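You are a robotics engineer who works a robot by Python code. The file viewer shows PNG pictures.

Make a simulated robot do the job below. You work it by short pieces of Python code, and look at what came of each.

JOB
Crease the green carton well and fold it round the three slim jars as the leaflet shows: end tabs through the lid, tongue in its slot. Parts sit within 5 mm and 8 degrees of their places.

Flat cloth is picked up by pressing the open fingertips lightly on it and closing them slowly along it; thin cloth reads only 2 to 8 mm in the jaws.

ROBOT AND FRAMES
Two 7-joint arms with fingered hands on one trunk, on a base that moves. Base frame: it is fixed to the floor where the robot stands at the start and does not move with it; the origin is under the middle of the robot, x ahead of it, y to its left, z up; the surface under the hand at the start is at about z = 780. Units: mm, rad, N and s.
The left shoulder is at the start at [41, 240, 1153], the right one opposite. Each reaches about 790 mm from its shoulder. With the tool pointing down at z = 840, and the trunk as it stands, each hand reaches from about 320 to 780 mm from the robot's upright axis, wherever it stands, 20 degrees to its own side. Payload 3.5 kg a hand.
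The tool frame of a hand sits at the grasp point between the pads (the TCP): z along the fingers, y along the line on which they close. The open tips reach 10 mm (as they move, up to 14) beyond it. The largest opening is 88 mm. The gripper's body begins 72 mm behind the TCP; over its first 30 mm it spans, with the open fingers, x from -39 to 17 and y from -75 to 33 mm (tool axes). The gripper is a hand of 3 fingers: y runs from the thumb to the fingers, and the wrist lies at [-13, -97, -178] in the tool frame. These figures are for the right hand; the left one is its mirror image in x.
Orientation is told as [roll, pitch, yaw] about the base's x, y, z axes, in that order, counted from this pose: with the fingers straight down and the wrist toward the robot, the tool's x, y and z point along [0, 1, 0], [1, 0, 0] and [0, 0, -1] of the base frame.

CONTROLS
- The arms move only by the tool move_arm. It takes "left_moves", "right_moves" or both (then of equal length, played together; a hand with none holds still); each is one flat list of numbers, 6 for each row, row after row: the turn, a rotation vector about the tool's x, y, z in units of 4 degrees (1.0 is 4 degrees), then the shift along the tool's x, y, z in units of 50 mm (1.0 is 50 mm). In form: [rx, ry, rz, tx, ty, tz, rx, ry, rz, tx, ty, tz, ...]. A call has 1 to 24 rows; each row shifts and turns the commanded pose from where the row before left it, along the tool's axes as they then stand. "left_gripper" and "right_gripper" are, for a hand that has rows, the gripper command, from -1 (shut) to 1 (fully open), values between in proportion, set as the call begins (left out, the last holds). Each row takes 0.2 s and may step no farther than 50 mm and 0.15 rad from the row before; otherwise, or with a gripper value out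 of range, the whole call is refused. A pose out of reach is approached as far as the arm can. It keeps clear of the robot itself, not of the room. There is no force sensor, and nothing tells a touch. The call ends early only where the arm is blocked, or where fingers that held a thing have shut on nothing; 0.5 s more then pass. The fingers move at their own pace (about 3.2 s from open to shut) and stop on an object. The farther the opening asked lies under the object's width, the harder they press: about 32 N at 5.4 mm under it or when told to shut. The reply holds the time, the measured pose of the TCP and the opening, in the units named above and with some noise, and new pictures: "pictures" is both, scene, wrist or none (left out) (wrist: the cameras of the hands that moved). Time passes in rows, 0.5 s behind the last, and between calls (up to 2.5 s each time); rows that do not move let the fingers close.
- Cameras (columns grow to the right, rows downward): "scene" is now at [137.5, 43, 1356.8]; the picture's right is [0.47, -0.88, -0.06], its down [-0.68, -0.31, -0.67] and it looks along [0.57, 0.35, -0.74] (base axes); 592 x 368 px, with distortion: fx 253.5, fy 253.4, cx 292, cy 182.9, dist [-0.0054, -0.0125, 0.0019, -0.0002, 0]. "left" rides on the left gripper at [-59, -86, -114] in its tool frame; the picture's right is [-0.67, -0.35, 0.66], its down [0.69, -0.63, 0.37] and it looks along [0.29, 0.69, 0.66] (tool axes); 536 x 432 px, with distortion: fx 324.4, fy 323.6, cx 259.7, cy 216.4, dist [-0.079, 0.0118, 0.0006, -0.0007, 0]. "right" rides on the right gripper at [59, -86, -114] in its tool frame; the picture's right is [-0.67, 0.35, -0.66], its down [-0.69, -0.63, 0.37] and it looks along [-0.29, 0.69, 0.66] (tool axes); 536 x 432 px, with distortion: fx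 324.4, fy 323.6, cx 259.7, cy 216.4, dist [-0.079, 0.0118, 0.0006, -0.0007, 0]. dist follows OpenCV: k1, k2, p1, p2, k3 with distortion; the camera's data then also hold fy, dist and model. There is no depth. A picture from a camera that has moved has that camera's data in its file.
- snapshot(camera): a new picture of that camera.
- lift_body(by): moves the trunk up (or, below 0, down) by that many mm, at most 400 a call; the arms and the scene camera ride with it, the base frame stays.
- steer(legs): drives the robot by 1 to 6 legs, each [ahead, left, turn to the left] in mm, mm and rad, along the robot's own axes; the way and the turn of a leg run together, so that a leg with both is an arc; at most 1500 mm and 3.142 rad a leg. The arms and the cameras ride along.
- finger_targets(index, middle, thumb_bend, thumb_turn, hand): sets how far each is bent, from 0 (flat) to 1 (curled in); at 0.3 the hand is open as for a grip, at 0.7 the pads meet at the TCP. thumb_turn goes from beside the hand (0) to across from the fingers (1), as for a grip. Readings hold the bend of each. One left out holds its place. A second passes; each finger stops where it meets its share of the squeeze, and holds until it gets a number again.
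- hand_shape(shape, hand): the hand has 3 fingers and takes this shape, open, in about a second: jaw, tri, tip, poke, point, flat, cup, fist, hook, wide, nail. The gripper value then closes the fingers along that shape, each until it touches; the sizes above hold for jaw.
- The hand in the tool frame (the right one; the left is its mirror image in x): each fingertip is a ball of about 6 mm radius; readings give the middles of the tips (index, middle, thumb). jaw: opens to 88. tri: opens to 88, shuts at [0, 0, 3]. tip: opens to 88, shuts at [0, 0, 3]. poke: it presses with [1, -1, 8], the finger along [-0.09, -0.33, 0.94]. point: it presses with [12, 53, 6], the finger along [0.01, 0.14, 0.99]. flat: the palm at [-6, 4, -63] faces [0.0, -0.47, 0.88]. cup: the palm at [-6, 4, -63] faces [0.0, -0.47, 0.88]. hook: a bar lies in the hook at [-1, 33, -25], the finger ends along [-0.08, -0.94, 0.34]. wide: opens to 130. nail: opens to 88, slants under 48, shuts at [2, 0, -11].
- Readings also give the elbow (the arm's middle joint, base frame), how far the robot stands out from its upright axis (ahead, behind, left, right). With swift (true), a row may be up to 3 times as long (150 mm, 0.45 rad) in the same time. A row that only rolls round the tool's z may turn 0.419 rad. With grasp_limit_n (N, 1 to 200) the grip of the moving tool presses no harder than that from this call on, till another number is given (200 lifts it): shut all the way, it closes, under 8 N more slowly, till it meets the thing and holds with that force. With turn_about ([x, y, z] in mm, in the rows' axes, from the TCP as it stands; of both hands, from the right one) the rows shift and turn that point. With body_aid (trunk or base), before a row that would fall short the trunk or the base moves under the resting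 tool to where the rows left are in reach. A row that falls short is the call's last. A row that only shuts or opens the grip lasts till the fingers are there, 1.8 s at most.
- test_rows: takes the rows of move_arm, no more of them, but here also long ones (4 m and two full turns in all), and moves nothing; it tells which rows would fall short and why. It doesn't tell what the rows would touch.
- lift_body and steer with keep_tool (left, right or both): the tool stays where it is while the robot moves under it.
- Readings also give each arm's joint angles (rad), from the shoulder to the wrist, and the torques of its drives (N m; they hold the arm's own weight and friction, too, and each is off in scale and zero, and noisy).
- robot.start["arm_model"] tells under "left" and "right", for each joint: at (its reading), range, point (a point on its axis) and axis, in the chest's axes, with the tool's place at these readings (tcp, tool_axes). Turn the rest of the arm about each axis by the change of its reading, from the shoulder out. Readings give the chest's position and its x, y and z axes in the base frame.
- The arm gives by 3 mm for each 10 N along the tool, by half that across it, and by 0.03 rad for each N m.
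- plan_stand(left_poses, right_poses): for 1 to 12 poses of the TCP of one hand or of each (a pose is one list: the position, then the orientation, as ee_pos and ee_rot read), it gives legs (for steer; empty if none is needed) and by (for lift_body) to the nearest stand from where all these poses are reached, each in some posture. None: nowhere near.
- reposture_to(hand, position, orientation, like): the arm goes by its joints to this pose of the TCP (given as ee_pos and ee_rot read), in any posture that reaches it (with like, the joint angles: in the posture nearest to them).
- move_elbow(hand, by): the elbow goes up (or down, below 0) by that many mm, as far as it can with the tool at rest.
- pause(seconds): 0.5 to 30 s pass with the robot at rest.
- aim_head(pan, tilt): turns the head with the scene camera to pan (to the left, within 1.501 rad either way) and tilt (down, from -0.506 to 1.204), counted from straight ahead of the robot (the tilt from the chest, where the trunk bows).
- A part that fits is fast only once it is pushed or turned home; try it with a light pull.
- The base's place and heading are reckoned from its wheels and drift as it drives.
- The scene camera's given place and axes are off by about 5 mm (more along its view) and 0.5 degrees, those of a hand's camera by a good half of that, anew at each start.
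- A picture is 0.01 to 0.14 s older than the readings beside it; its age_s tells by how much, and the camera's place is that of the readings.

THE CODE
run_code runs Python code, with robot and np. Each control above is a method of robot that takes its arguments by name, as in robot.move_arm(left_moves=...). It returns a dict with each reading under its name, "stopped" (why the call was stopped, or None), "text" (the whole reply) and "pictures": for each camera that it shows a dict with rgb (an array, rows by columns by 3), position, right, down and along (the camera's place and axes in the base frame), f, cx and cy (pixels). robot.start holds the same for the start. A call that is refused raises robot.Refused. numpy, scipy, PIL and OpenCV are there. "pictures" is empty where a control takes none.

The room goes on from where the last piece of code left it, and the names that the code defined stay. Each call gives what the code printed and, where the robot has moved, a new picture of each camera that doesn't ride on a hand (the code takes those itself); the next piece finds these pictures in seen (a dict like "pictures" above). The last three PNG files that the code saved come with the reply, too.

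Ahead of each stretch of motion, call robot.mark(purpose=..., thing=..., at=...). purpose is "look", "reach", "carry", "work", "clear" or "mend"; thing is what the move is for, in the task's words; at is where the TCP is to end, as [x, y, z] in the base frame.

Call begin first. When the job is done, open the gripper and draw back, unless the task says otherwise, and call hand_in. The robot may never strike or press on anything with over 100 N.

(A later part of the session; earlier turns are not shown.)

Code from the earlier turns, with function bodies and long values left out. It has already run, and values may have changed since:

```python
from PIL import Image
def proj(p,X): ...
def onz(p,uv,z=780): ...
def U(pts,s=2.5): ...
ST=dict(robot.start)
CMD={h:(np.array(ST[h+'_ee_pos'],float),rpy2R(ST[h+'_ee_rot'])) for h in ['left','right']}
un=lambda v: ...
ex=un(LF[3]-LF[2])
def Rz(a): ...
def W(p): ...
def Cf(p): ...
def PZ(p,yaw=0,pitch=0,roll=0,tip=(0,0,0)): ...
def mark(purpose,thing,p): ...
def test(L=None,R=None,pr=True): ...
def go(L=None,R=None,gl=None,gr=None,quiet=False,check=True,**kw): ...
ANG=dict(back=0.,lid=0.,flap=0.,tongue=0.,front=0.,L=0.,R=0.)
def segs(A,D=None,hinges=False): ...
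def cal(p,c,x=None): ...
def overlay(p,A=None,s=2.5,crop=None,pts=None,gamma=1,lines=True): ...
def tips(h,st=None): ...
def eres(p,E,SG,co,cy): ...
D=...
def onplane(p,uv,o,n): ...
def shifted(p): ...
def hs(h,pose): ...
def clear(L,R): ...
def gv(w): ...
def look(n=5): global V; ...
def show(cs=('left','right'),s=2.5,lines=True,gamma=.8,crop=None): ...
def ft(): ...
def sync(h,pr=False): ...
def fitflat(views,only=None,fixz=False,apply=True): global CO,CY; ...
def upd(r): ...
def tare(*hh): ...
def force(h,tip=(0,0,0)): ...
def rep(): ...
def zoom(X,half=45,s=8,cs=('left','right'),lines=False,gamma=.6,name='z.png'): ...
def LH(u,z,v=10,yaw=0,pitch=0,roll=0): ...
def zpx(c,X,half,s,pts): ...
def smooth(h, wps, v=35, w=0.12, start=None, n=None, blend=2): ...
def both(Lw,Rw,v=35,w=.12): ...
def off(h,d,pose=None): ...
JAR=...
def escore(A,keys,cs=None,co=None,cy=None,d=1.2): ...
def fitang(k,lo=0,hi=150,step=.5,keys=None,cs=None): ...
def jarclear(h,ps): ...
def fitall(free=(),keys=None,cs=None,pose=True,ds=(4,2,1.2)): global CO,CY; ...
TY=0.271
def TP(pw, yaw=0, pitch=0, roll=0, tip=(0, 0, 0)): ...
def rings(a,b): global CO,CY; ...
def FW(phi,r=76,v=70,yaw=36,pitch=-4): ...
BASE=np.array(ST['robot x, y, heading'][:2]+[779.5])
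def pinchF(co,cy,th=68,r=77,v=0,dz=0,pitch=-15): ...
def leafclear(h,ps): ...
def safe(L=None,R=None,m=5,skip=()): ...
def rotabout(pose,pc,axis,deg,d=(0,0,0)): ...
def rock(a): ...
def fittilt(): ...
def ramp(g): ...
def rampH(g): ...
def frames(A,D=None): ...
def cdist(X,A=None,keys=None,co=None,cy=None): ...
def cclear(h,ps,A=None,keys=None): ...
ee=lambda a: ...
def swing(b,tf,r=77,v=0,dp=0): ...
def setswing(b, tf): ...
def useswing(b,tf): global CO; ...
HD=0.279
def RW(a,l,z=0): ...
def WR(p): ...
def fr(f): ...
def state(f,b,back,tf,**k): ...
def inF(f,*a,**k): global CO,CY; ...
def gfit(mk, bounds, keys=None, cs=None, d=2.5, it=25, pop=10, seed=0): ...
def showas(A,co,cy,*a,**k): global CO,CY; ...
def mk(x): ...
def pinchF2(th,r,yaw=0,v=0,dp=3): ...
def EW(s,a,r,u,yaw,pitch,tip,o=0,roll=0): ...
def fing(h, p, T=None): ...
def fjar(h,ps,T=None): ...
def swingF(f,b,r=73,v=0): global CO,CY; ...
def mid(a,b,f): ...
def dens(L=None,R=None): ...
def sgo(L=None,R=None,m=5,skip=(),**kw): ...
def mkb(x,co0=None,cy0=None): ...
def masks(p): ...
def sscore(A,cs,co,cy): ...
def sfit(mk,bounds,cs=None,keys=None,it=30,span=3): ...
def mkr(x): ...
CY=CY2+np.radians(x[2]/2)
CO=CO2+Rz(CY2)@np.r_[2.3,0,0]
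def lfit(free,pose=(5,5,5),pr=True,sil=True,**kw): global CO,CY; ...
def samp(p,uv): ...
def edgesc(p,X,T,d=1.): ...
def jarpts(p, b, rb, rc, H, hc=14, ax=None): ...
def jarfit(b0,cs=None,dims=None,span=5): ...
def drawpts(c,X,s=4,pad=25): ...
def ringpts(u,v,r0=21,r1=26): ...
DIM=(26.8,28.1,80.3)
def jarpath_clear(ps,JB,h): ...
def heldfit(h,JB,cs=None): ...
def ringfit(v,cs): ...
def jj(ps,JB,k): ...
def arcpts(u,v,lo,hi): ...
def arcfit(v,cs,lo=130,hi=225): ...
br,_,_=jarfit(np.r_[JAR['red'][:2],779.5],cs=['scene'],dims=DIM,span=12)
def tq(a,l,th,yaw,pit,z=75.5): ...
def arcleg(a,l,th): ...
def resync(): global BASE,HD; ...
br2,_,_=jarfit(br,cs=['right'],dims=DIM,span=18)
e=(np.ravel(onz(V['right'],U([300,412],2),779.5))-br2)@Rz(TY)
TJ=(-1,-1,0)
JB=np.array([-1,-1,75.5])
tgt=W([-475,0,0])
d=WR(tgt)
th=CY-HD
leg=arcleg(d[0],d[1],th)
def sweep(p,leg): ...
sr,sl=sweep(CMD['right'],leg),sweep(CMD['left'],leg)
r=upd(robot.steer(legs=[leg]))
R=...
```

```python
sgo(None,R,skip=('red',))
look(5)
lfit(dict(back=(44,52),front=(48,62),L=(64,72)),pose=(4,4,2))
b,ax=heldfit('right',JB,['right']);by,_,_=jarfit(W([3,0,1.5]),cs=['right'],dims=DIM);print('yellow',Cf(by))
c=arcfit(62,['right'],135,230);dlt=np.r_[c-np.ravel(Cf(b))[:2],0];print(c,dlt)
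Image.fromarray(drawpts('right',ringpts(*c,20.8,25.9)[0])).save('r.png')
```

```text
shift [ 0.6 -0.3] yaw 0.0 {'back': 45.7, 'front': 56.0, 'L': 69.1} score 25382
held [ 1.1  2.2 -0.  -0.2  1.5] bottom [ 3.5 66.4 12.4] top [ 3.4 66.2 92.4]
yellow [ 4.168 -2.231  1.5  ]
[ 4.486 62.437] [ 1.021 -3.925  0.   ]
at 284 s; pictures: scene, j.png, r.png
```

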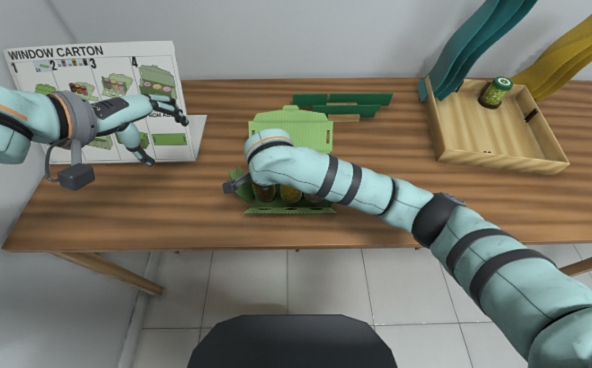

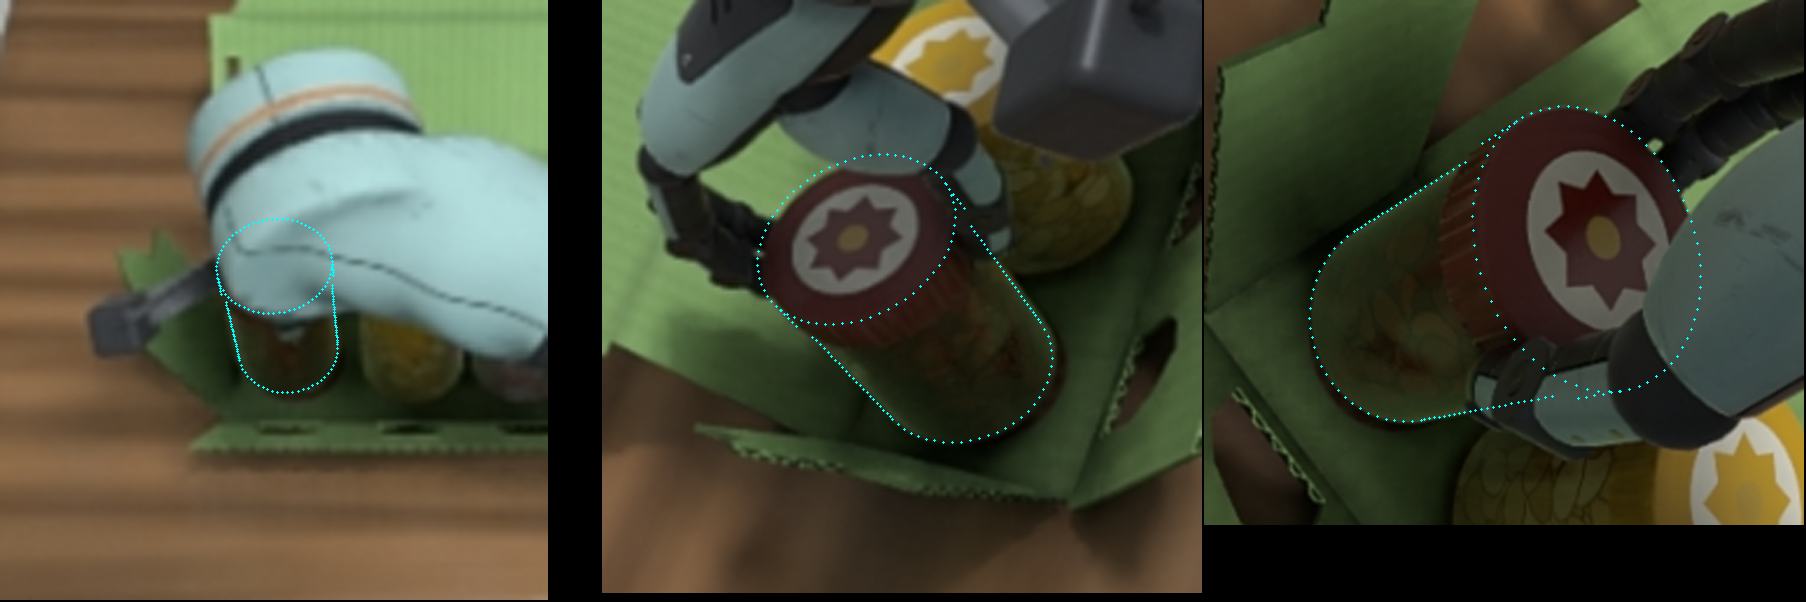

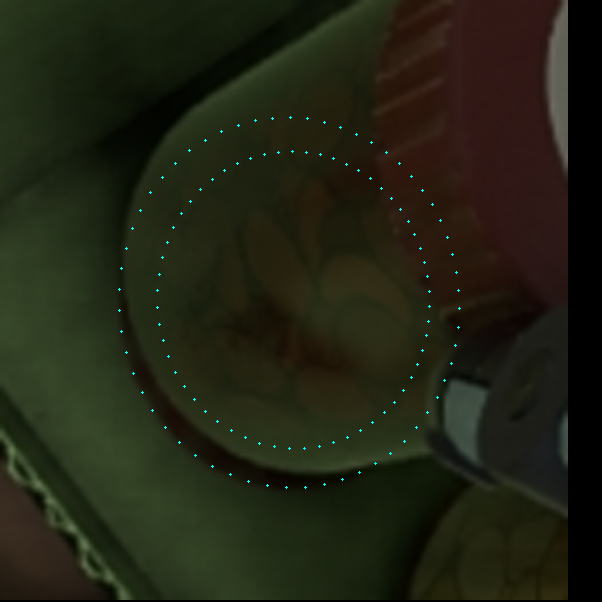

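```python
tq_hold=np.array(ST['right_joint torques']);tare('right')
dlt=np.array([.6,-4.2,0])
p,Q=CMD['right'];R=[(p+Rz(CY)@dlt*f+[0,0,-z],Q) for f,z in ((.7,3),(1,7.5),(1,10.2),(1,11.2))]
sgo(None,R,skip=('red','yellow'))
JAR['red']=W([3.5,62,81.8])
def chain(al,lid=0,flap=0,tg=0):
    P=[np.array([D['a'],0,1.])];A=np.cumsum([al,lid,flap,tg])
    for a,l in zip(A,('hb','lid','fl','tg')): P.append(P[-1]+D[l]*ex(a))
    return P,A
def ex(a): a=np.radians(a);return np.array([np.cos(a),0,np.sin(a)])
def POSE(p,y,z,tip=(0,0,0)):
    y=un(np.array(y,float));z=np.array(z,float);z=un(z-y*(z@y));R=Rz(CY)@np.c_[np.cross(y,z),y,z];return (W(p)-R@np.array(tip,float),R)
def sideL(p,a,el,tip=(0,0,0)): # left hand from the left, thumb on the inner face of a panel that points along angle a
    e=np.radians(el);return POSE(p,ex(a-90),-np.array([0,1.,0])*np.cos(e)-ex(a)*np.sin(e),tip)
def onchain(al,s,v,n=0): return np.array([D['a'],v,1.])+s*ex(al)+n*ex(al+90)
sF=D['hb']+D['lid'];sT=sF+D['fl']
for nm,ps in dict(f46=sideL(onchain(46,sF+13,68),46,35),f75=sideL(onchain(75,sF+13,68),75,35),l75=sideL(onchain(75,sF-9,101),75,20),b20=sideL([85,92,27],85,28,tip=(0,-50,1))).items():
    print(nm,leafclear('left',[ps]),cclear('left',[ps]));test([ps],None)
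```

```text
f46 62 {}
every row is in reach
left fingertips at the last pose, as now bent (base frame): [[549.0, 426.0, 881.0], [540.0, 431.0, 873.0], [488.0, 412.0, 936.0]]
f75 164 {}
every row is in reach
left fingertips at the last pose, as now bent (base frame): [[484.0, 408.0, 943.0], [479.0, 415.0, 932.0], [404.0, 390.0, 961.0]]
l75 127 {}
every row is in reach
left fingertips at the last pose, as now bent (base frame): [[470.0, 440.0, 923.0], [465.0, 443.0, 911.0], [391.0, 420.0, 940.0]]
b20 55 {'back': (8, 0, 7), 'lid': (16, 0, 6)}
every row is in reach
left fingertips at the last pose, as now bent (base frame): [[529.0, 447.0, 802.0], [527.0, 453.0, 790.0], [448.0, 428.0, 805.0]]
at 285 s; pictures: scene
```

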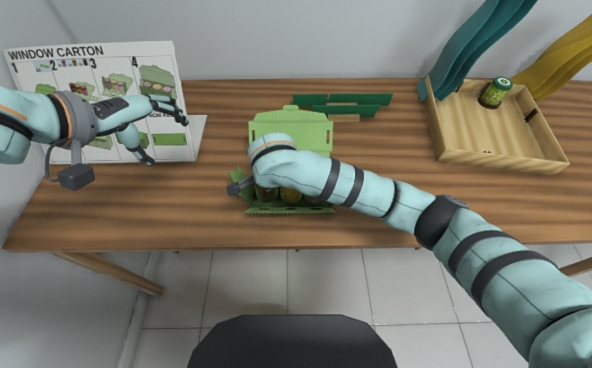

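```python
A0={**ANG,'back':0,'front':0,'L':0,'R':0}
print([(k,(a-[D['a']+sF,0,1]).round(1).tolist()[:2]) for k,a,b in segs(A0) if k in('flap','tongue')])
print([(k,a.round(1).tolist()[:2]) for k,a,b in segs(A0) if k in('L','R')])
p,Q=CMD['right']
R=[CMD['right']]+smooth('right',[(p+[0,0,45],Q),PZ([20,0,200],12,0),PZ([55,-25,235],10,5)],v=35)
pre=sideL(onchain(46,sF+13,68),52,35,tip=(0,0,48))
L=[CMD['left']]*4+smooth('left',[pre],v=35,w=.125)
print(len(L),clear(L,R),cclear('left',L),cclear('right',R),leafclear('left',L))
mark('reach','green carton: flap',sideL(onchain(46,sF+13,68),52,35)[0])
sgo(L,R,skip=('red','yellow'),gl=gv(40),gr=gv(72))
look(5);ft()
lfit(dict(back=(43,50),front=(48,62),L=(64,72),R=(64,72)),pose=(4,4,2))
for k,v in (('red',62),('yellow',0),('pink',-62)):
    bb,_,_=jarfit(W([3,v,1.5]),dims=DIM);print(k,Cf(bb).round(1))
show(('scene','left','right'),s=2)
```

```text
[('flap', [1.0, 96.0]), ('flap', [18.9, 85.5]), ('flap', [28.4, 27.0]), ('flap', [1.0, -96.0]), ('flap', [18.9, -85.5]), ('flap', [28.4, -27.0]), ('tongue', [27.9, 20.0]), ('tongue', [33.9, 20.0]), ('tongue', [40.0, 15.0]), ('tongue', [40.0, -15.0]), ('tongue', [33.9, -20.0])]
[('L', [35.0, 96.2]), ('L', [35.0, 184.3]), ('L', [14.7, 184.3]), ('L', [11.2, 200.7]), ('L', [0.0, 211.7]), ('L', [-11.2, 200.7]), ('L', [-14.7, 184.3]), ('L', [-35.0, 184.3]), ('R', [35.0, -96.2]), ('R', [35.0, -184.3]), ('R', [14.7, -184.3]), ('R', [14.7, -191.4]), ('R', [0.0, -202.4]), ('R', [-14.7, -191.4]), ('R', [-14.7, -184.3]), ('R', [-35.0, -184.3])]
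17 (95.2, 2, [13, 8]) {} {} 54
left jaw [0.52, 0.52, 0.52, 1.0] [[-4.8, 25.4, 3.2], [8.7, 25.7, 3.3], [0.7, -27.9, 2.8]] -> carton [[196.3, 102.7, 135.0], [189.7, 110.4, 126.0], [151.8, 106.2, 164.5]]
right jaw [0.37, 0.37, 0.37, 0.98] [[6.2, 41.6, 4.5], [-8.9, 42.5, 4.5], [0.0, -43.3, 2.8]] -> carton [[96.5, -13.0, 227.0], [100.0, -27.7, 226.9], [14.4, -33.8, 236.1]]
shift [-0.4  0.2] yaw -0.3 {'back': 47.4, 'front': 55.8, 'L': 68.4, 'R': 69.5} score 24835
red [ 5.3 61.4  1.5]
yellow [ 3.8 -1.2  1.5]
pink [  4.4 -60.5   1.5]
at 290 s; pictures: scene, scene.png, left.png, right.png
```

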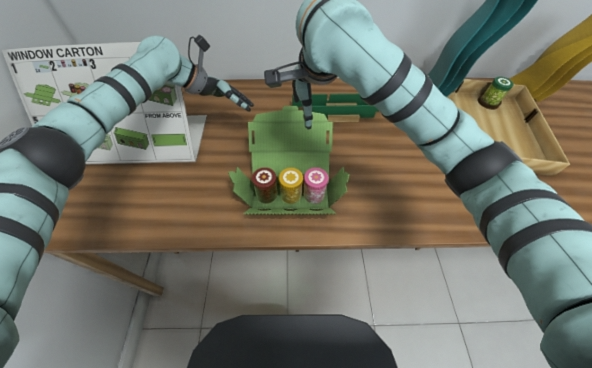

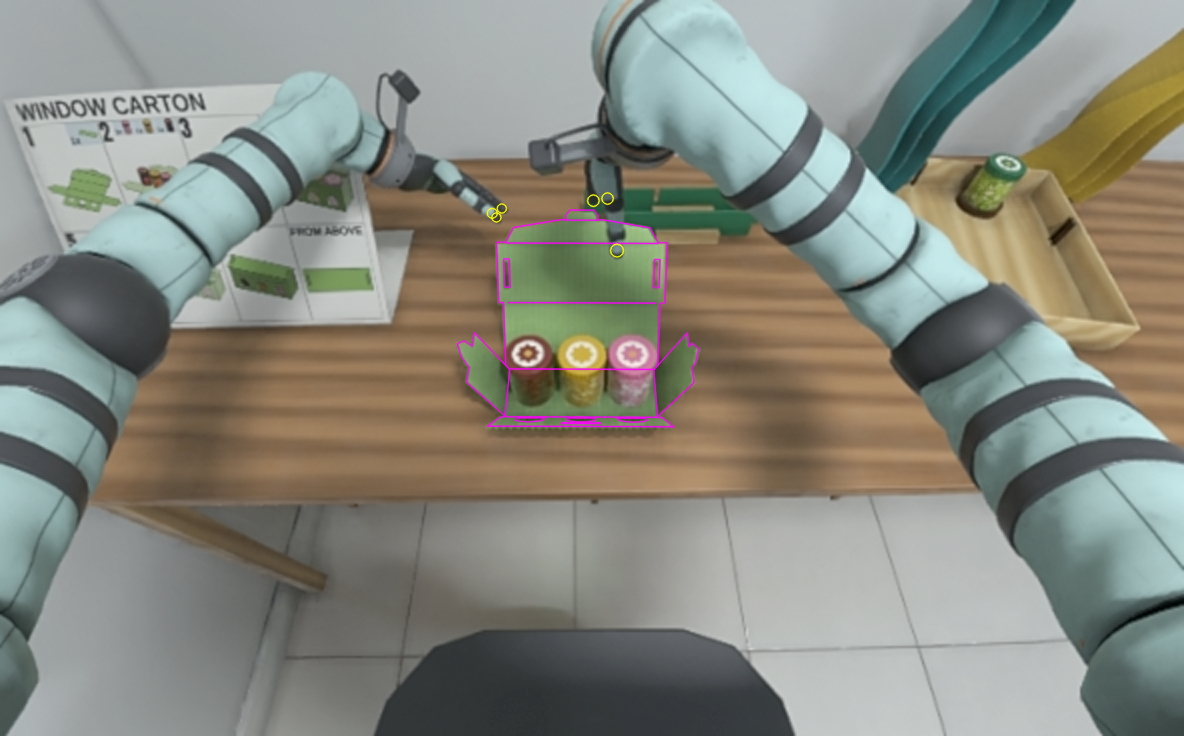

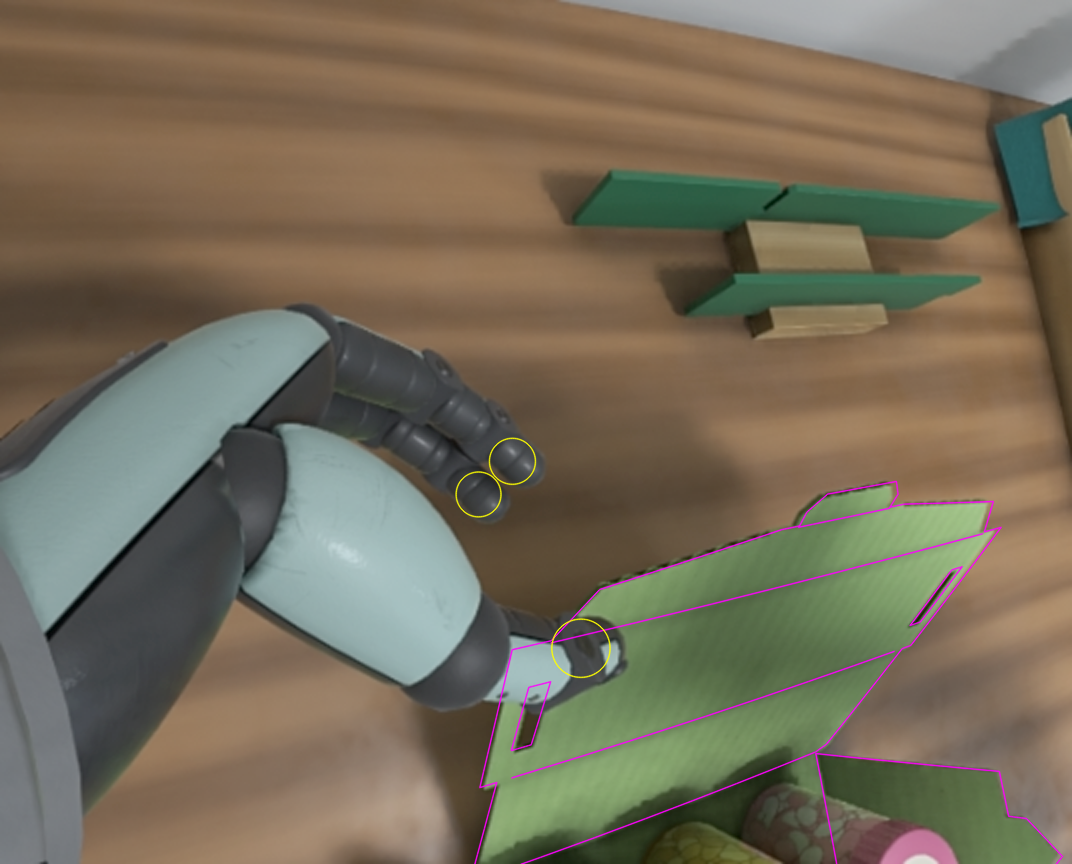

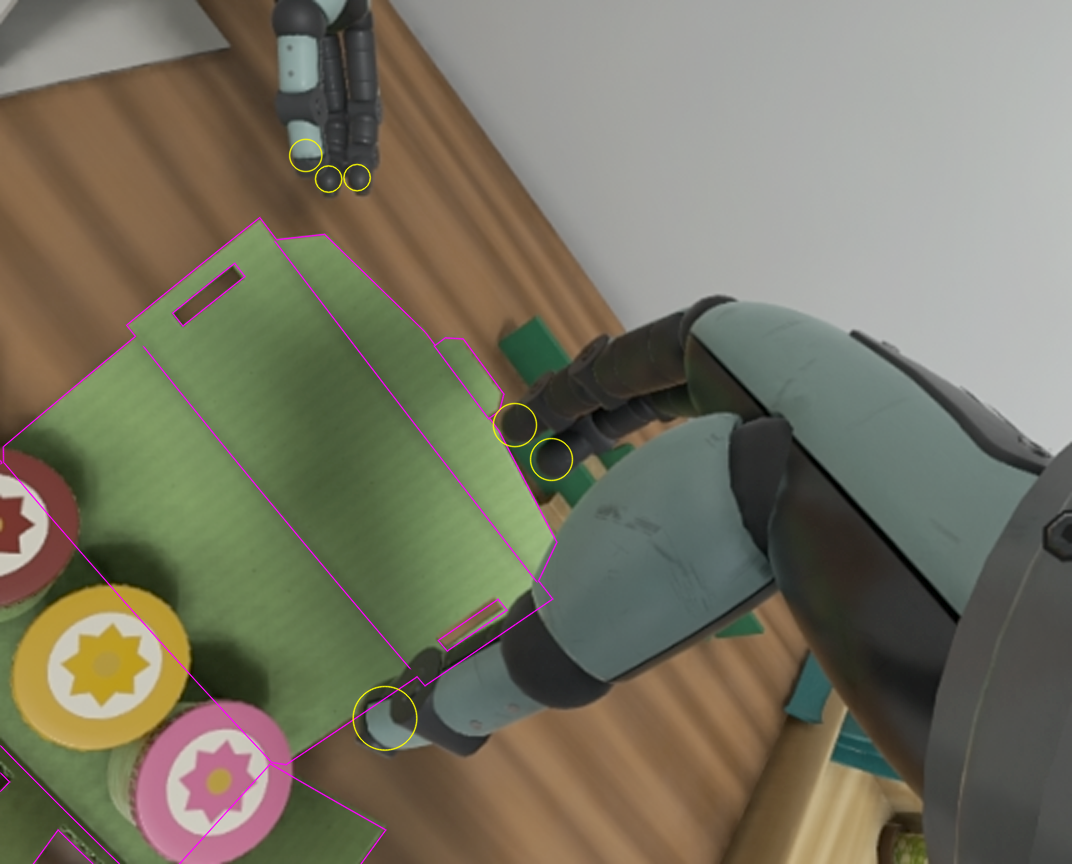

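```python
g=lambda al,a=None: sideL(onchain(al,sF+15.5,62),a or al,35,tip=(0,-1.5,0))
L=smooth('left',[g(48,52)],v=16)+[g(al,max(al,53)) for al in (51,55,60,65,70,73,75)]
FT=(-1.5,42,4.2)   # middle between the right fingertips at this opening
def around(h,a,r,o,v): return np.array([h[0],v,h[2]])+r*ex(a)+o*ex(a-90)
P,AA=chain(75)
R=[CMD['right']]*9+smooth('right',[PZ(around(P[3],75,30,18,0),10,12,tip=FT),PZ(around(P[3],75,7,15,0),10,15,tip=FT)],v=14)
mark('work','green carton: hold the flap, fingertips behind the tongue',R[-1][0])
print(clear(L,R))
sgo(L[:4],None)
sgo(L[4:],R[4:],gl=-1,grasp_limit_n=25)
look(5);tare();ft()
ANG.update(back=75);lfit(dict(back=(70,80),lid=(-6,8),flap=(-8,8)),pose=(3,3,2))
show(('left','right'),s=2)
```

```text
(42.9, 13, [8, 8])
left jaw [0.71, 0.71, 0.72, 1.0] [[-4.7, 4.5, 3.8], [11.8, 4.2, 3.1], [0.1, -5.6, 2.1]] -> carton [[88.3, 55.7, 176.8], [84.6, 65.7, 164.1], [77.8, 59.9, 176.5]]
right jaw [0.37, 0.37, 0.37, 0.98] [[6.2, 41.6, 4.5], [-8.9, 42.5, 4.5], [0.0, -43.3, 2.8]] -> carton [[100.7, 7.4, 189.1], [104.2, -7.3, 188.9], [21.4, -13.0, 212.5]]
shift [4.  2.3] yaw -1.0 {'back': 76.8, 'lid': -0.9, 'flap': 0.3} score 21345
at 293 s; pictures: scene, left.png, right.png
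```

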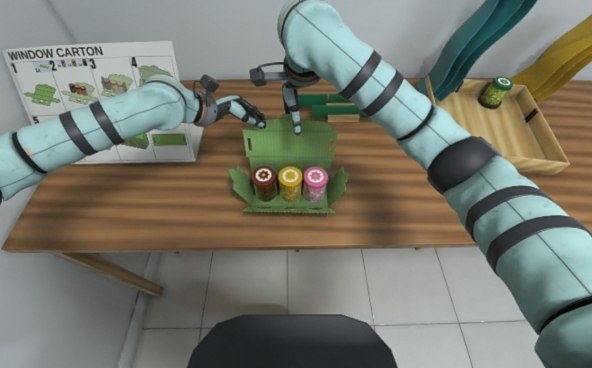

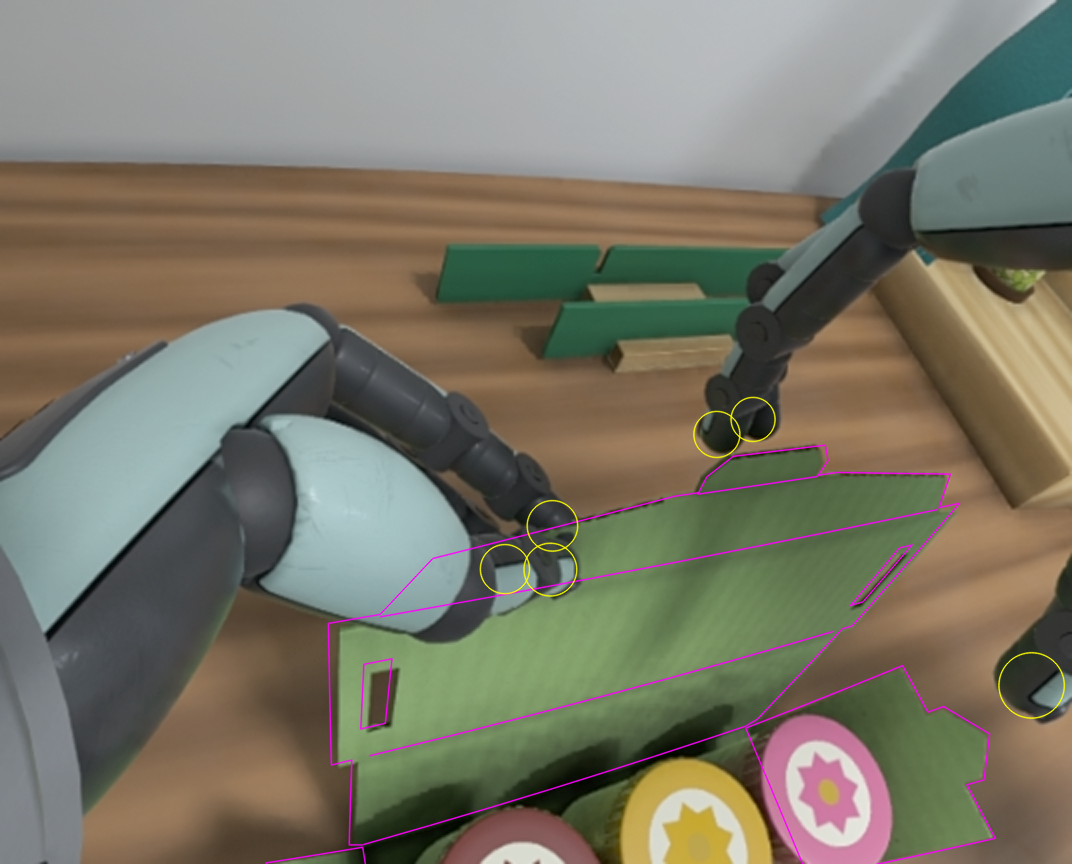

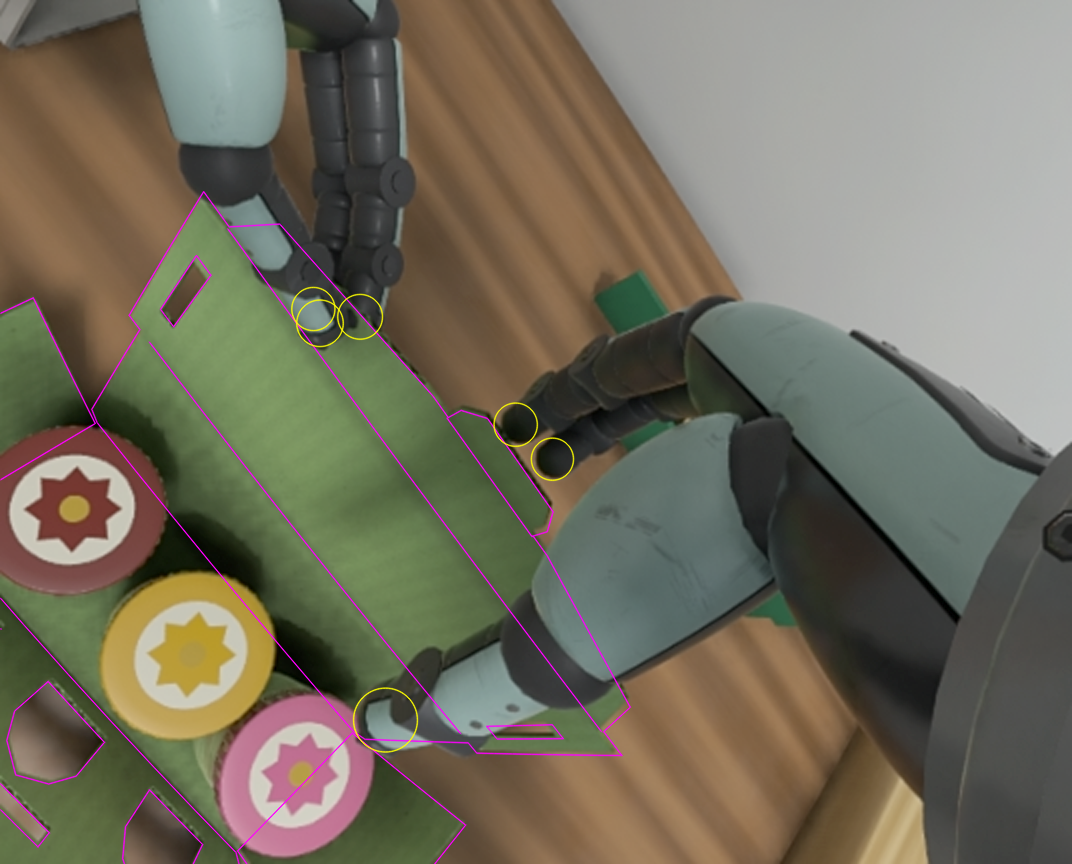

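```python
lfit(dict(back=(73,79),lid=(-3,3),flap=(-4,4),tilt=(-1.5,2),roll=(-1.5,1.5),dz=(-1,2)),pose=(3,3,1.5),sil=False,d=2,it=50)
def hinge(k,v=0):
    o,e,t=frames(ANG)[k];return o+t*v,np.degrees(np.arctan2(e[2],e[0]))%360
T,aT=hinge('tongue');print(T,aT);ft()
R=[PZ(around(T,aT+a,r,o,0),9,15,tip=FT) for a,r,o in [(0,7.5,9),(20,8,7),(40,8,6.5),(60,8,6.5)]]
mark('work','green carton: crease the tongue',R[-1][0])
sgo(None,R)
look(5);rep()
lfit(dict(back=(72,79),lid=(-3,6),flap=(-4,20),tongue=(10,75)),pose=(2,2,1),sil=False,d=2,it=50)
def zoomat(X,w=60,lines=True,name='z.png',cs=('left','right'),gamma=.7):
    o=[]
    for c in cs:
        p=V[c];uv=proj(p,np.atleast_2d(X))[0];r=int(max(12,w/2*p['f']/((X-p['position'])@p['along'])));s=350/r
        im=overlay(p,pts=np.r_[tips('left'),tips('right')] if lines else None,s=s,lines=lines,gamma=gamma);im=np.pad(im,((700,700),(700,700),(0,0)))
        x,y=np.clip((uv*s+700).astype(int),350,[im.shape[1]-350,im.shape[0]-350]);o.append(im[y-350:y+350,x-350:x+350])
    Image.fromarray(np.hstack(o)).save(name)
zoomat(W(T),110)
```

```text
shift [ 0.1 -0.3] yaw 0.0 {'back': 77.7, 'lid': -1.7, 'flap': -2.0, 'tilt': -0.1, 'roll': 0.4, 'dz': -0.6} score 22992
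[ 80.876  -1.382 186.814] 73.9480860971322
left jaw [0.71, 0.71, 0.72, 1.0] [[-4.7, 4.5, 3.8], [11.8, 4.2, 3.1], [0.1, -5.6, 2.1]] -> carton [[83.2, 55.2, 176.8], [79.4, 65.2, 164.1], [72.6, 59.2, 176.5]]
right jaw [0.37, 0.37, 0.37, 0.98] [[6.2, 41.6, 4.5], [-8.9, 42.5, 4.5], [0.0, -43.3, 2.8]] -> carton [[96.5, 7.1, 189.1], [100.2, -7.5, 188.9], [17.6, -14.7, 212.5]]
left jaw [0.71, 0.71, 0.72, 1.0] [[-5.0, 2.8, 2.3], [10.8, 4.4, 3.1], [0.1, -5.6, 2.1]] -> carton [[81.7, 56.4, 178.7], [79.6, 64.7, 165.3], [72.5, 59.3, 176.9]]
right jaw [0.36, 0.36, 0.37, 0.98] [[5.5, 44.0, 2.1], [-9.5, 43.0, 3.2], [0.0, -43.3, 2.8]] -> carton [[83.0, 6.5, 197.7], [84.2, -8.5, 196.9], [0.5, -12.3, 219.6]]
F on L [-2.2 -0.9  1.5] on R [ 3.4  0.9 -0.9]
shift [ 0.9 -0.1] yaw -0.6 {'back': 78.6, 'lid': -1.5, 'flap': -0.8, 'tongue': 23.1} score 20399
at 295 s; pictures: scene, z.png
```

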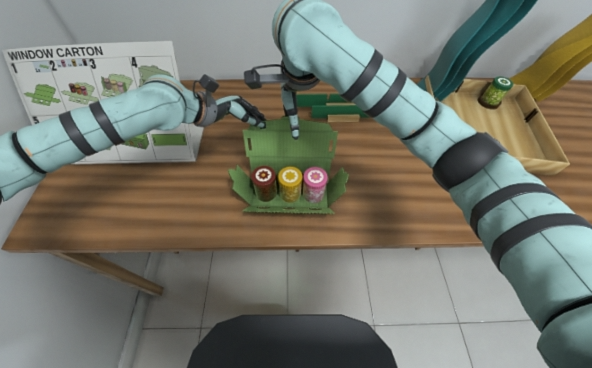

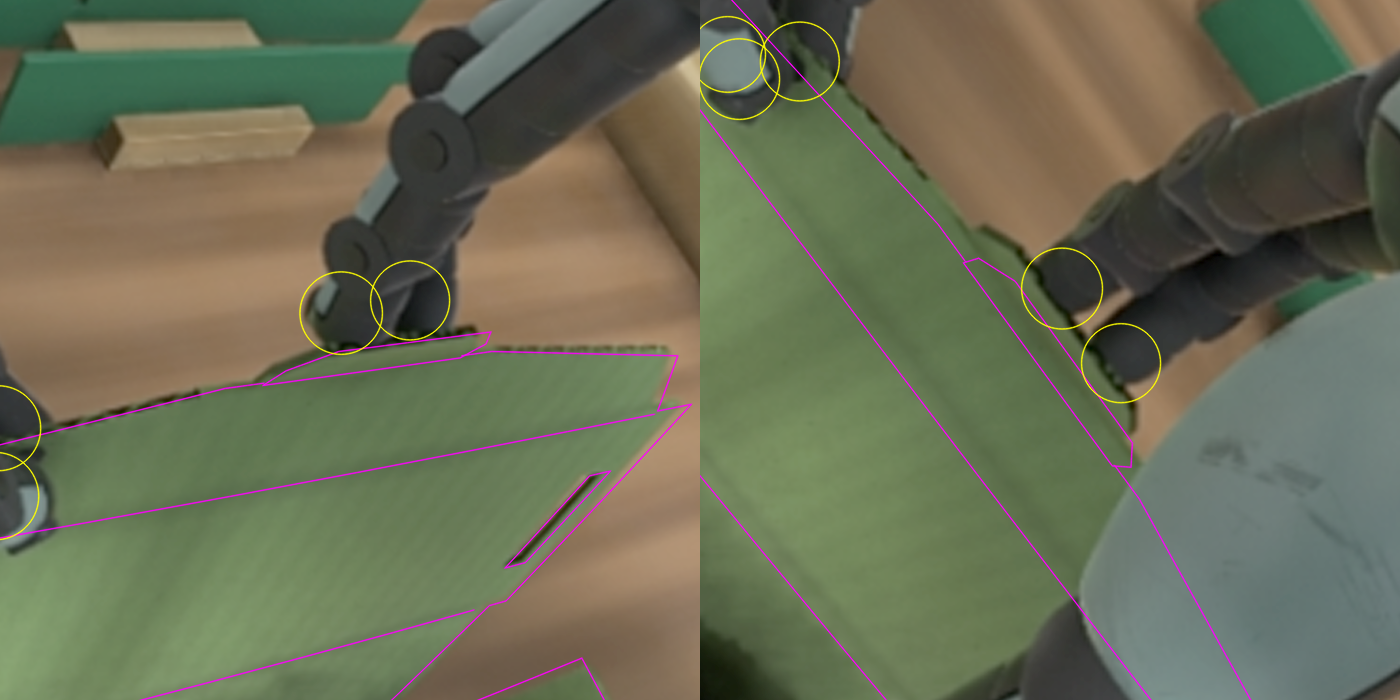

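```python
p0,Q=CMD['right'];TW=p0+Q@np.array(FT)-Rz(CY)@np.array([-.9,0,10.3])   # unloaded tongue hinge (world)
def rt(du,dz): return (TW+Rz(CY)@np.array([du,0,dz])-Q@np.array(FT),Q)
sgo(None,[rt(-2.6,8.6),rt(-4.4,7.4),rt(-6.3,5)])
look(6);rep()
lfit(dict(back=(72,82),lid=(-4,6),flap=(-4,20),tongue=(20,110),tilt=(-1.5,3),roll=(-1.5,1.5),dz=(-1,2)),pose=(3,3,1.5),sil=False,d=2,it=60)
zoomat(TW,110);zoomat(TW,70,lines=False,name='z2.png');print(hinge('tongue'))
```

```text
left jaw [0.71, 0.71, 0.72, 1.0] [[-5.4, 2.3, 2.2], [8.9, 4.4, 2.6], [1.0, -5.1, 2.6]] -> carton [[79.2, 57.4, 179.0], [77.9, 65.2, 166.9], [70.5, 60.5, 175.6]]
right jaw [0.38, 0.37, 0.37, 0.98] [[5.1, 41.1, 3.7], [-8.6, 42.3, 2.9], [0.0, -43.3, 2.8]] -> carton [[72.6, 6.2, 193.3], [76.2, -7.1, 193.7], [-6.8, -12.6, 215.6]]
F on L [-2.6  0.5 -1. ] on R [ 1.7 -0.3  3.9]
shift [-2.8  5.3] yaw -2.2 {'back': 75.0, 'lid': -1.2, 'flap': 4.9, 'tongue': 34.0, 'tilt': 2.8, 'roll': 1.5, 'dz': -3.4} score 21214
(array([ 76.053,  -5.07 , 188.603]), np.float64(115.53804092861671))
at 296 s; pictures: scene, z.png, z2.png
```

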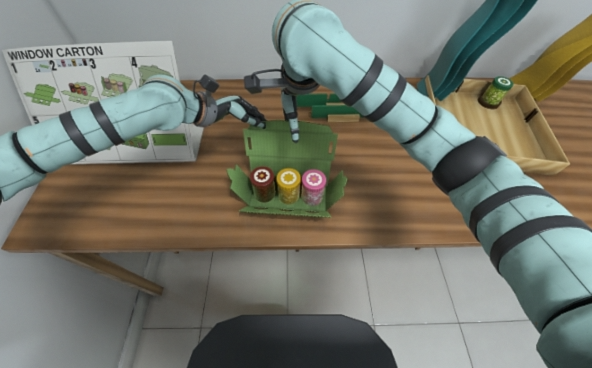

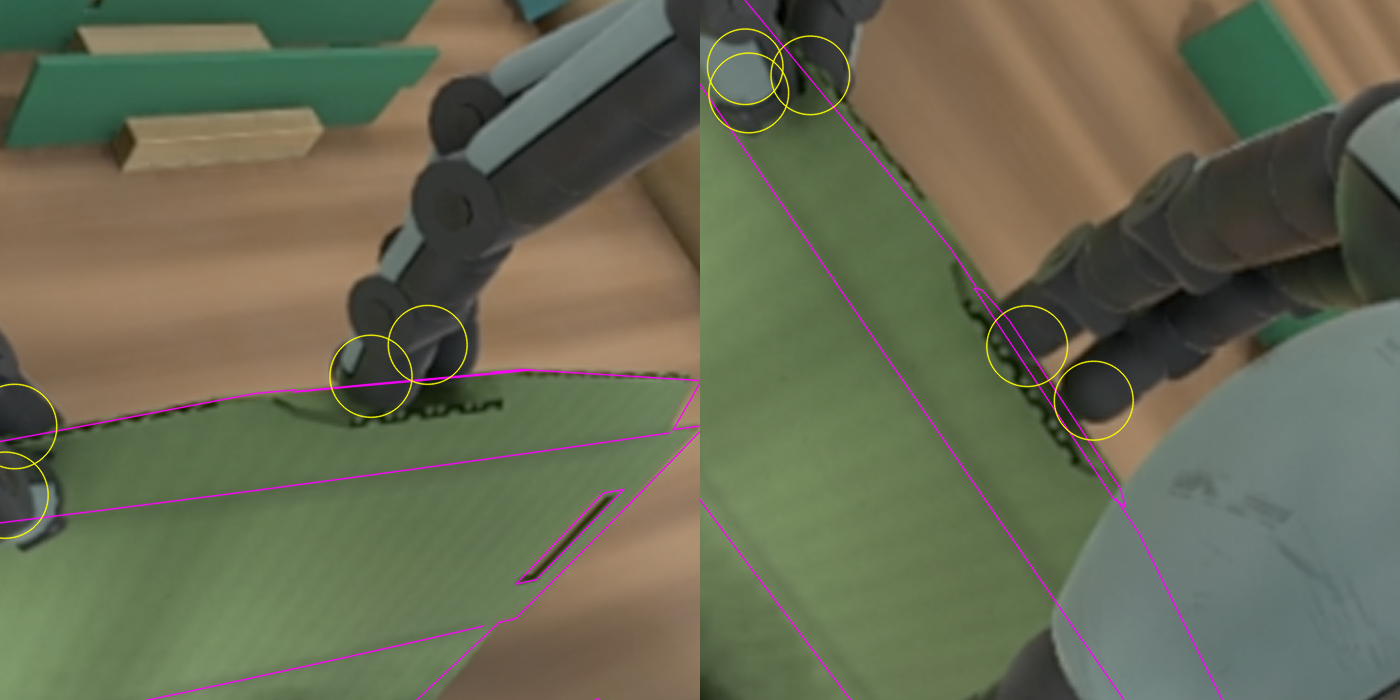

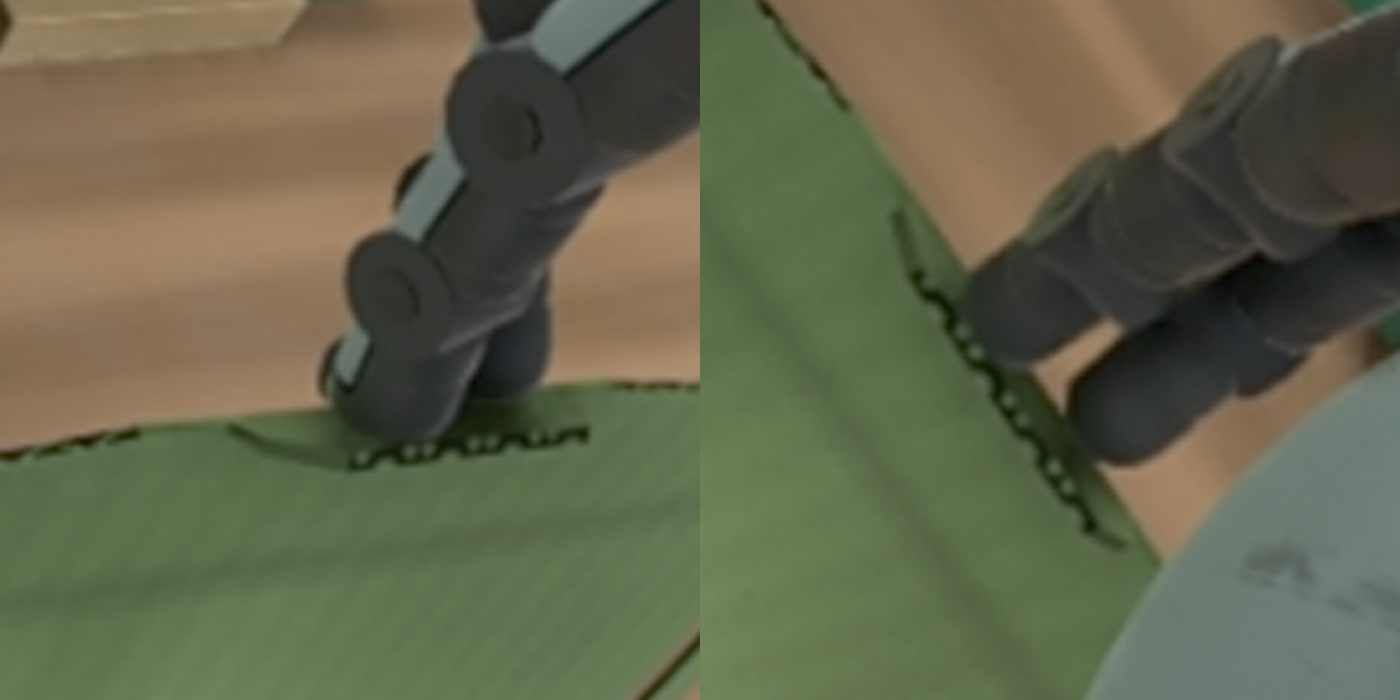

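```python
ZM={}
def zoomat(X,w=60,lines=True,name='z.png',cs=('left','right'),gamma=.7):
    o=[]
    for i,c in enumerate(cs):
        p=V[c];uv=proj(p,np.atleast_2d(X))[0];r=int(max(12,w/2*p['f']/abs((X-p['position'])@p['along'])));s=350/r
        im=overlay(p,pts=np.r_[tips('left'),tips('right')] if lines else None,s=s,lines=lines,gamma=gamma);im=np.pad(im,((700,700),(700,700),(0,0)))
        x,y=np.clip((uv*s+700).astype(int),350,[im.shape[1]-350,im.shape[0]-350]);o.append(im[y-350:y+350,x-350:x+350]);ZM[name,c]=(np.array([x-1050-700*i,y-1050]),s)
    Image.fromarray(np.hstack(o)).save(name)
def ZP(c,px,name='z2.png'):
    o,s=ZM[name,c];return (np.array(px)+o+.5)/s-.5
from scipy.optimize import least_squares
def tri2(obs,X0):
    r=least_squares(lambda X:np.concatenate([proj(V[c],X[None])[0]-q for c,q in obs.items()]),X0);return r.x,np.abs(r.fun).max()
def ztri(l,r,X0,name='z2.png'):
    X,e=tri2({'left':ZP('left',l,name),'right':ZP('right',r,name)},X0);return np.ravel(Cf(X)).round(1),round(e,1)
zoomat(TW,70,lines=False,name='z2.png')
ANG.update(tilt=0,roll=0,dz=0,tongue=80,back=78)
lfit(dict(back=(74,82),lid=(-4,6),flap=(-4,12),tongue=(60,100)),pose=(5,6,2),sil=False,d=2,it=70)
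print('tipL',ztri((350,465),(913,272),TW),'tipR',ztri((588,435),(1093,530),TW),'hingeL',ztri((228,428),(897,210),TW));print(hinge('tongue'));ft()
show(('right',),s=2)
```

```text
shift [-2.3 -0.6] yaw -0.5 {'back': 75.7, 'lid': 1.3, 'flap': 5.0, 'tongue': 60.4} score 19762
tipL (array([ 68.5,  17.1, 198.9]), np.float64(1.3)) tipR (array([ 69.1, -11.5, 198.5]), np.float64(1.5)) hingeL (array([ 76.7,  21.2, 190.5]), np.float64(0.5))
(array([ 78.602,   0.   , 187.929]), np.float64(142.45595382051337))
left jaw [0.71, 0.71, 0.72, 1.0] [[-5.4, 2.3, 2.2], [8.9, 4.4, 2.6], [1.0, -5.1, 2.6]] -> carton [[81.8, 56.5, 179.0], [80.1, 64.3, 166.9], [73.0, 59.2, 175.6]]
right jaw [0.38, 0.37, 0.37, 0.98] [[5.1, 41.1, 3.7], [-8.6, 42.3, 2.9], [0.0, -43.3, 2.8]] -> carton [[77.6, 5.0, 193.3], [81.9, -8.1, 193.7], [-0.8, -17.4, 215.6]]
at 296 s; pictures: z2.png, right.png
```

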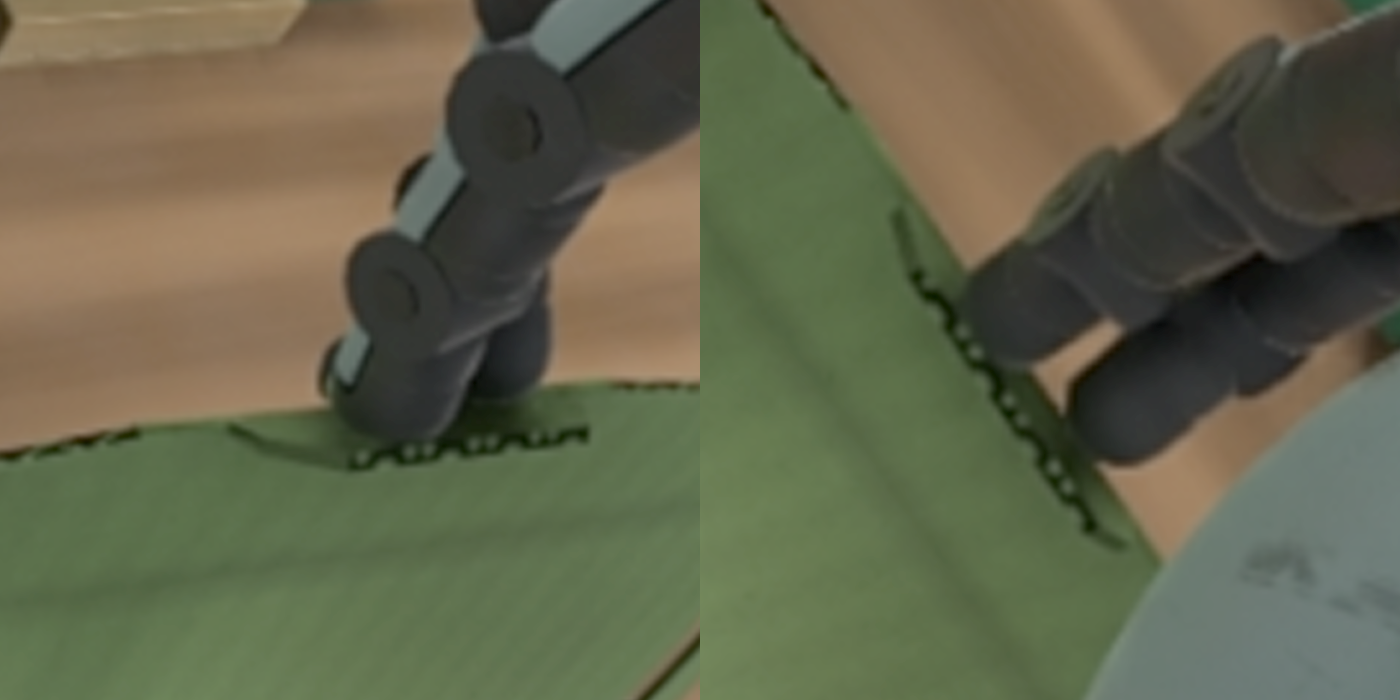

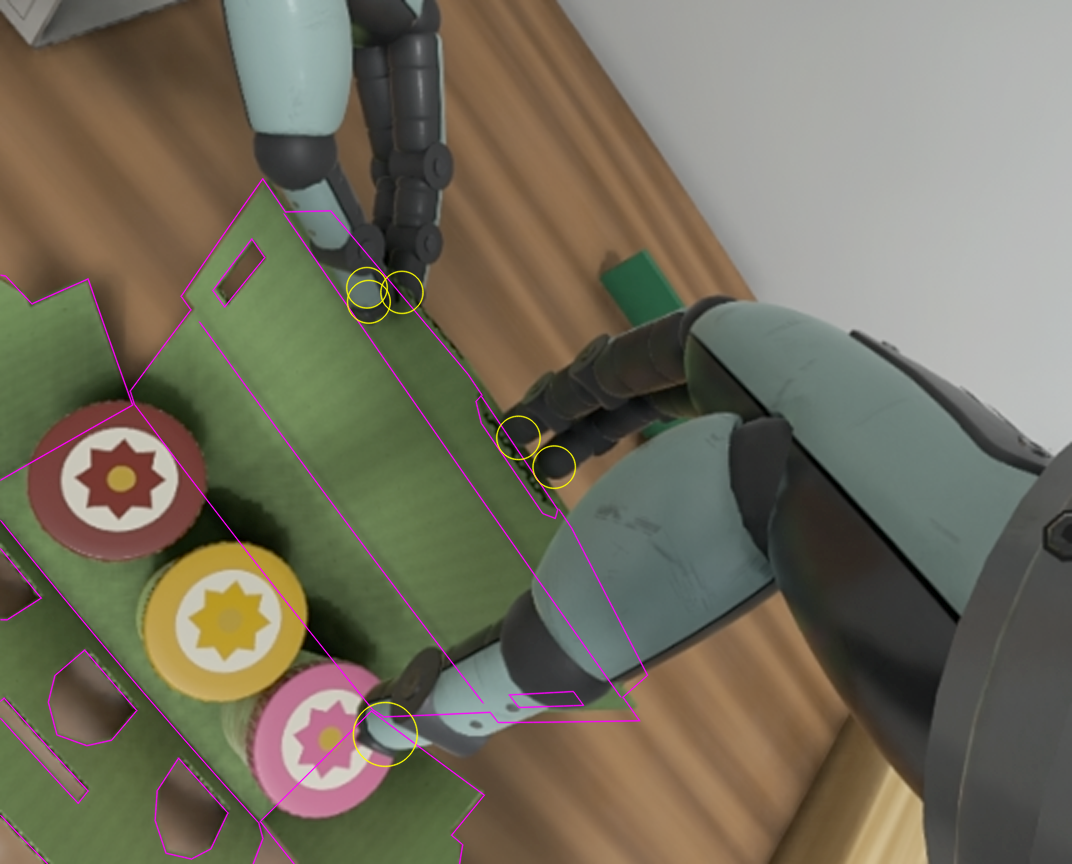

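```python
p0,Q0=CMD['right'];F0=p0+Q0@np.array(FT)
def rt(du,dz,dy): 
    Q=Rz(np.radians(dy))@Q0;return (F0+Rz(CY)@np.array([du,0,dz])-Q@np.array(FT),Q)
sgo(None,[rt(-2,1.8,-4),rt(-5,2,-8),rt(-7.5,-.3,-10),rt(-8.5,-2.8,-10)])
look(6);rep()
zoomat(TW,70,lines=False,name='z2.png')
```

```text
near {'hands': 33.7}
left jaw [0.71, 0.71, 0.72, 1.0] [[-5.2, 2.6, 2.6], [8.9, 4.4, 2.6], [-0.2, -5.3, 1.8]] -> carton [[83.6, 56.6, 177.2], [81.8, 64.6, 165.6], [74.8, 59.5, 175.8]]
right jaw [0.38, 0.39, 0.37, 0.98] [[3.5, 41.7, 4.7], [-8.9, 39.3, 3.8], [0.0, -43.3, 2.8]] -> carton [[70.3, 5.3, 188.9], [68.7, -7.1, 190.4], [-11.2, -1.6, 212.4]]
F on L [ 0.8 -0.3 -3.1] on R [-0.6  0.1  2.7]
at 298 s; pictures: scene, z2.png
```

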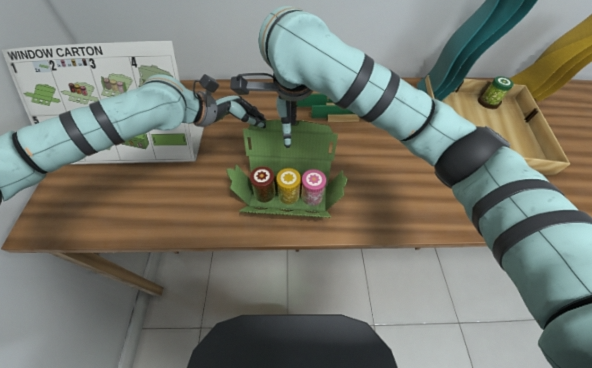

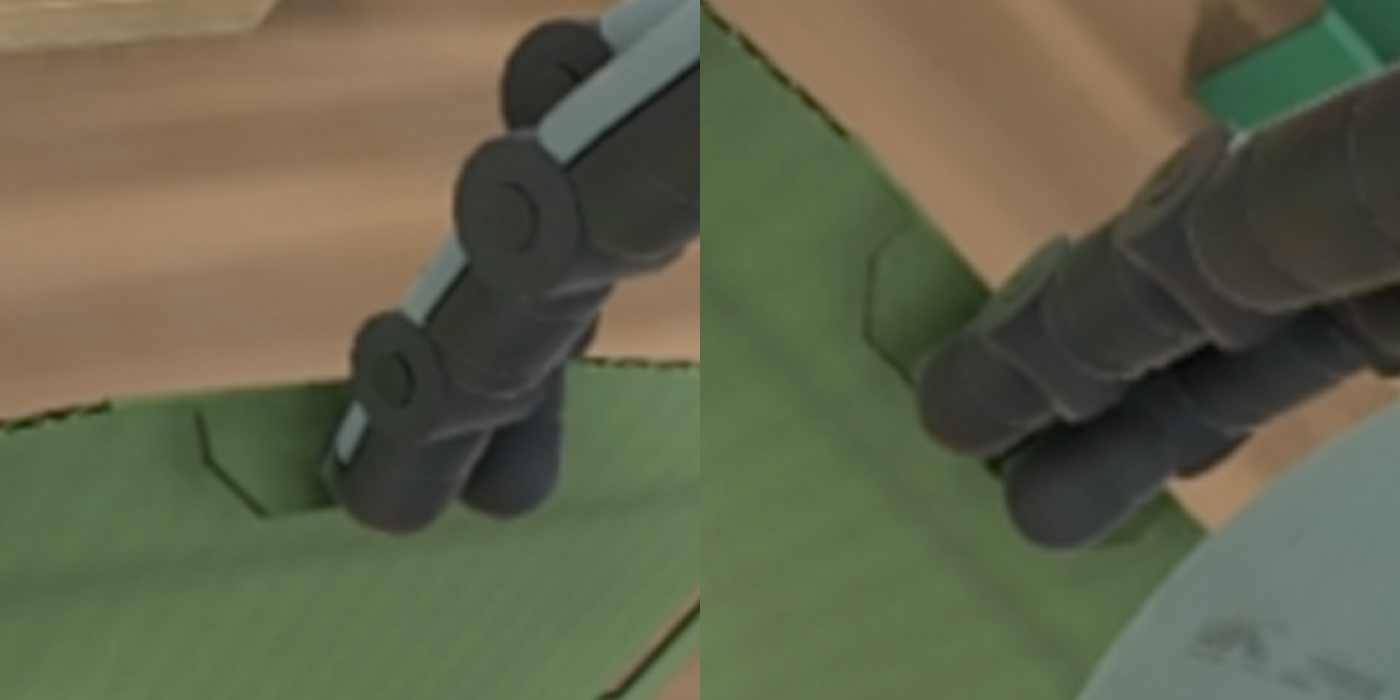

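```python
a,_=ztri((264,516),(866,337),TW);h,_=ztri((196,395),(916,203),TW);m,_=ztri((209,458),(872,258),TW)
print(a,m,h,np.degrees(np.arctan2(a[2]-h[2],a[0]-h[0]))%360, np.hypot(a[2]-h[2],a[0]-h[0]))
```

```text
[ 71.4  15.3 183.2] [ 77.   20.3 185.1] [ 82.1  21.5 188.7] 207.20401107606966 12.030793822520597
at 298 s; pictures: none, as the robot has not moved
```

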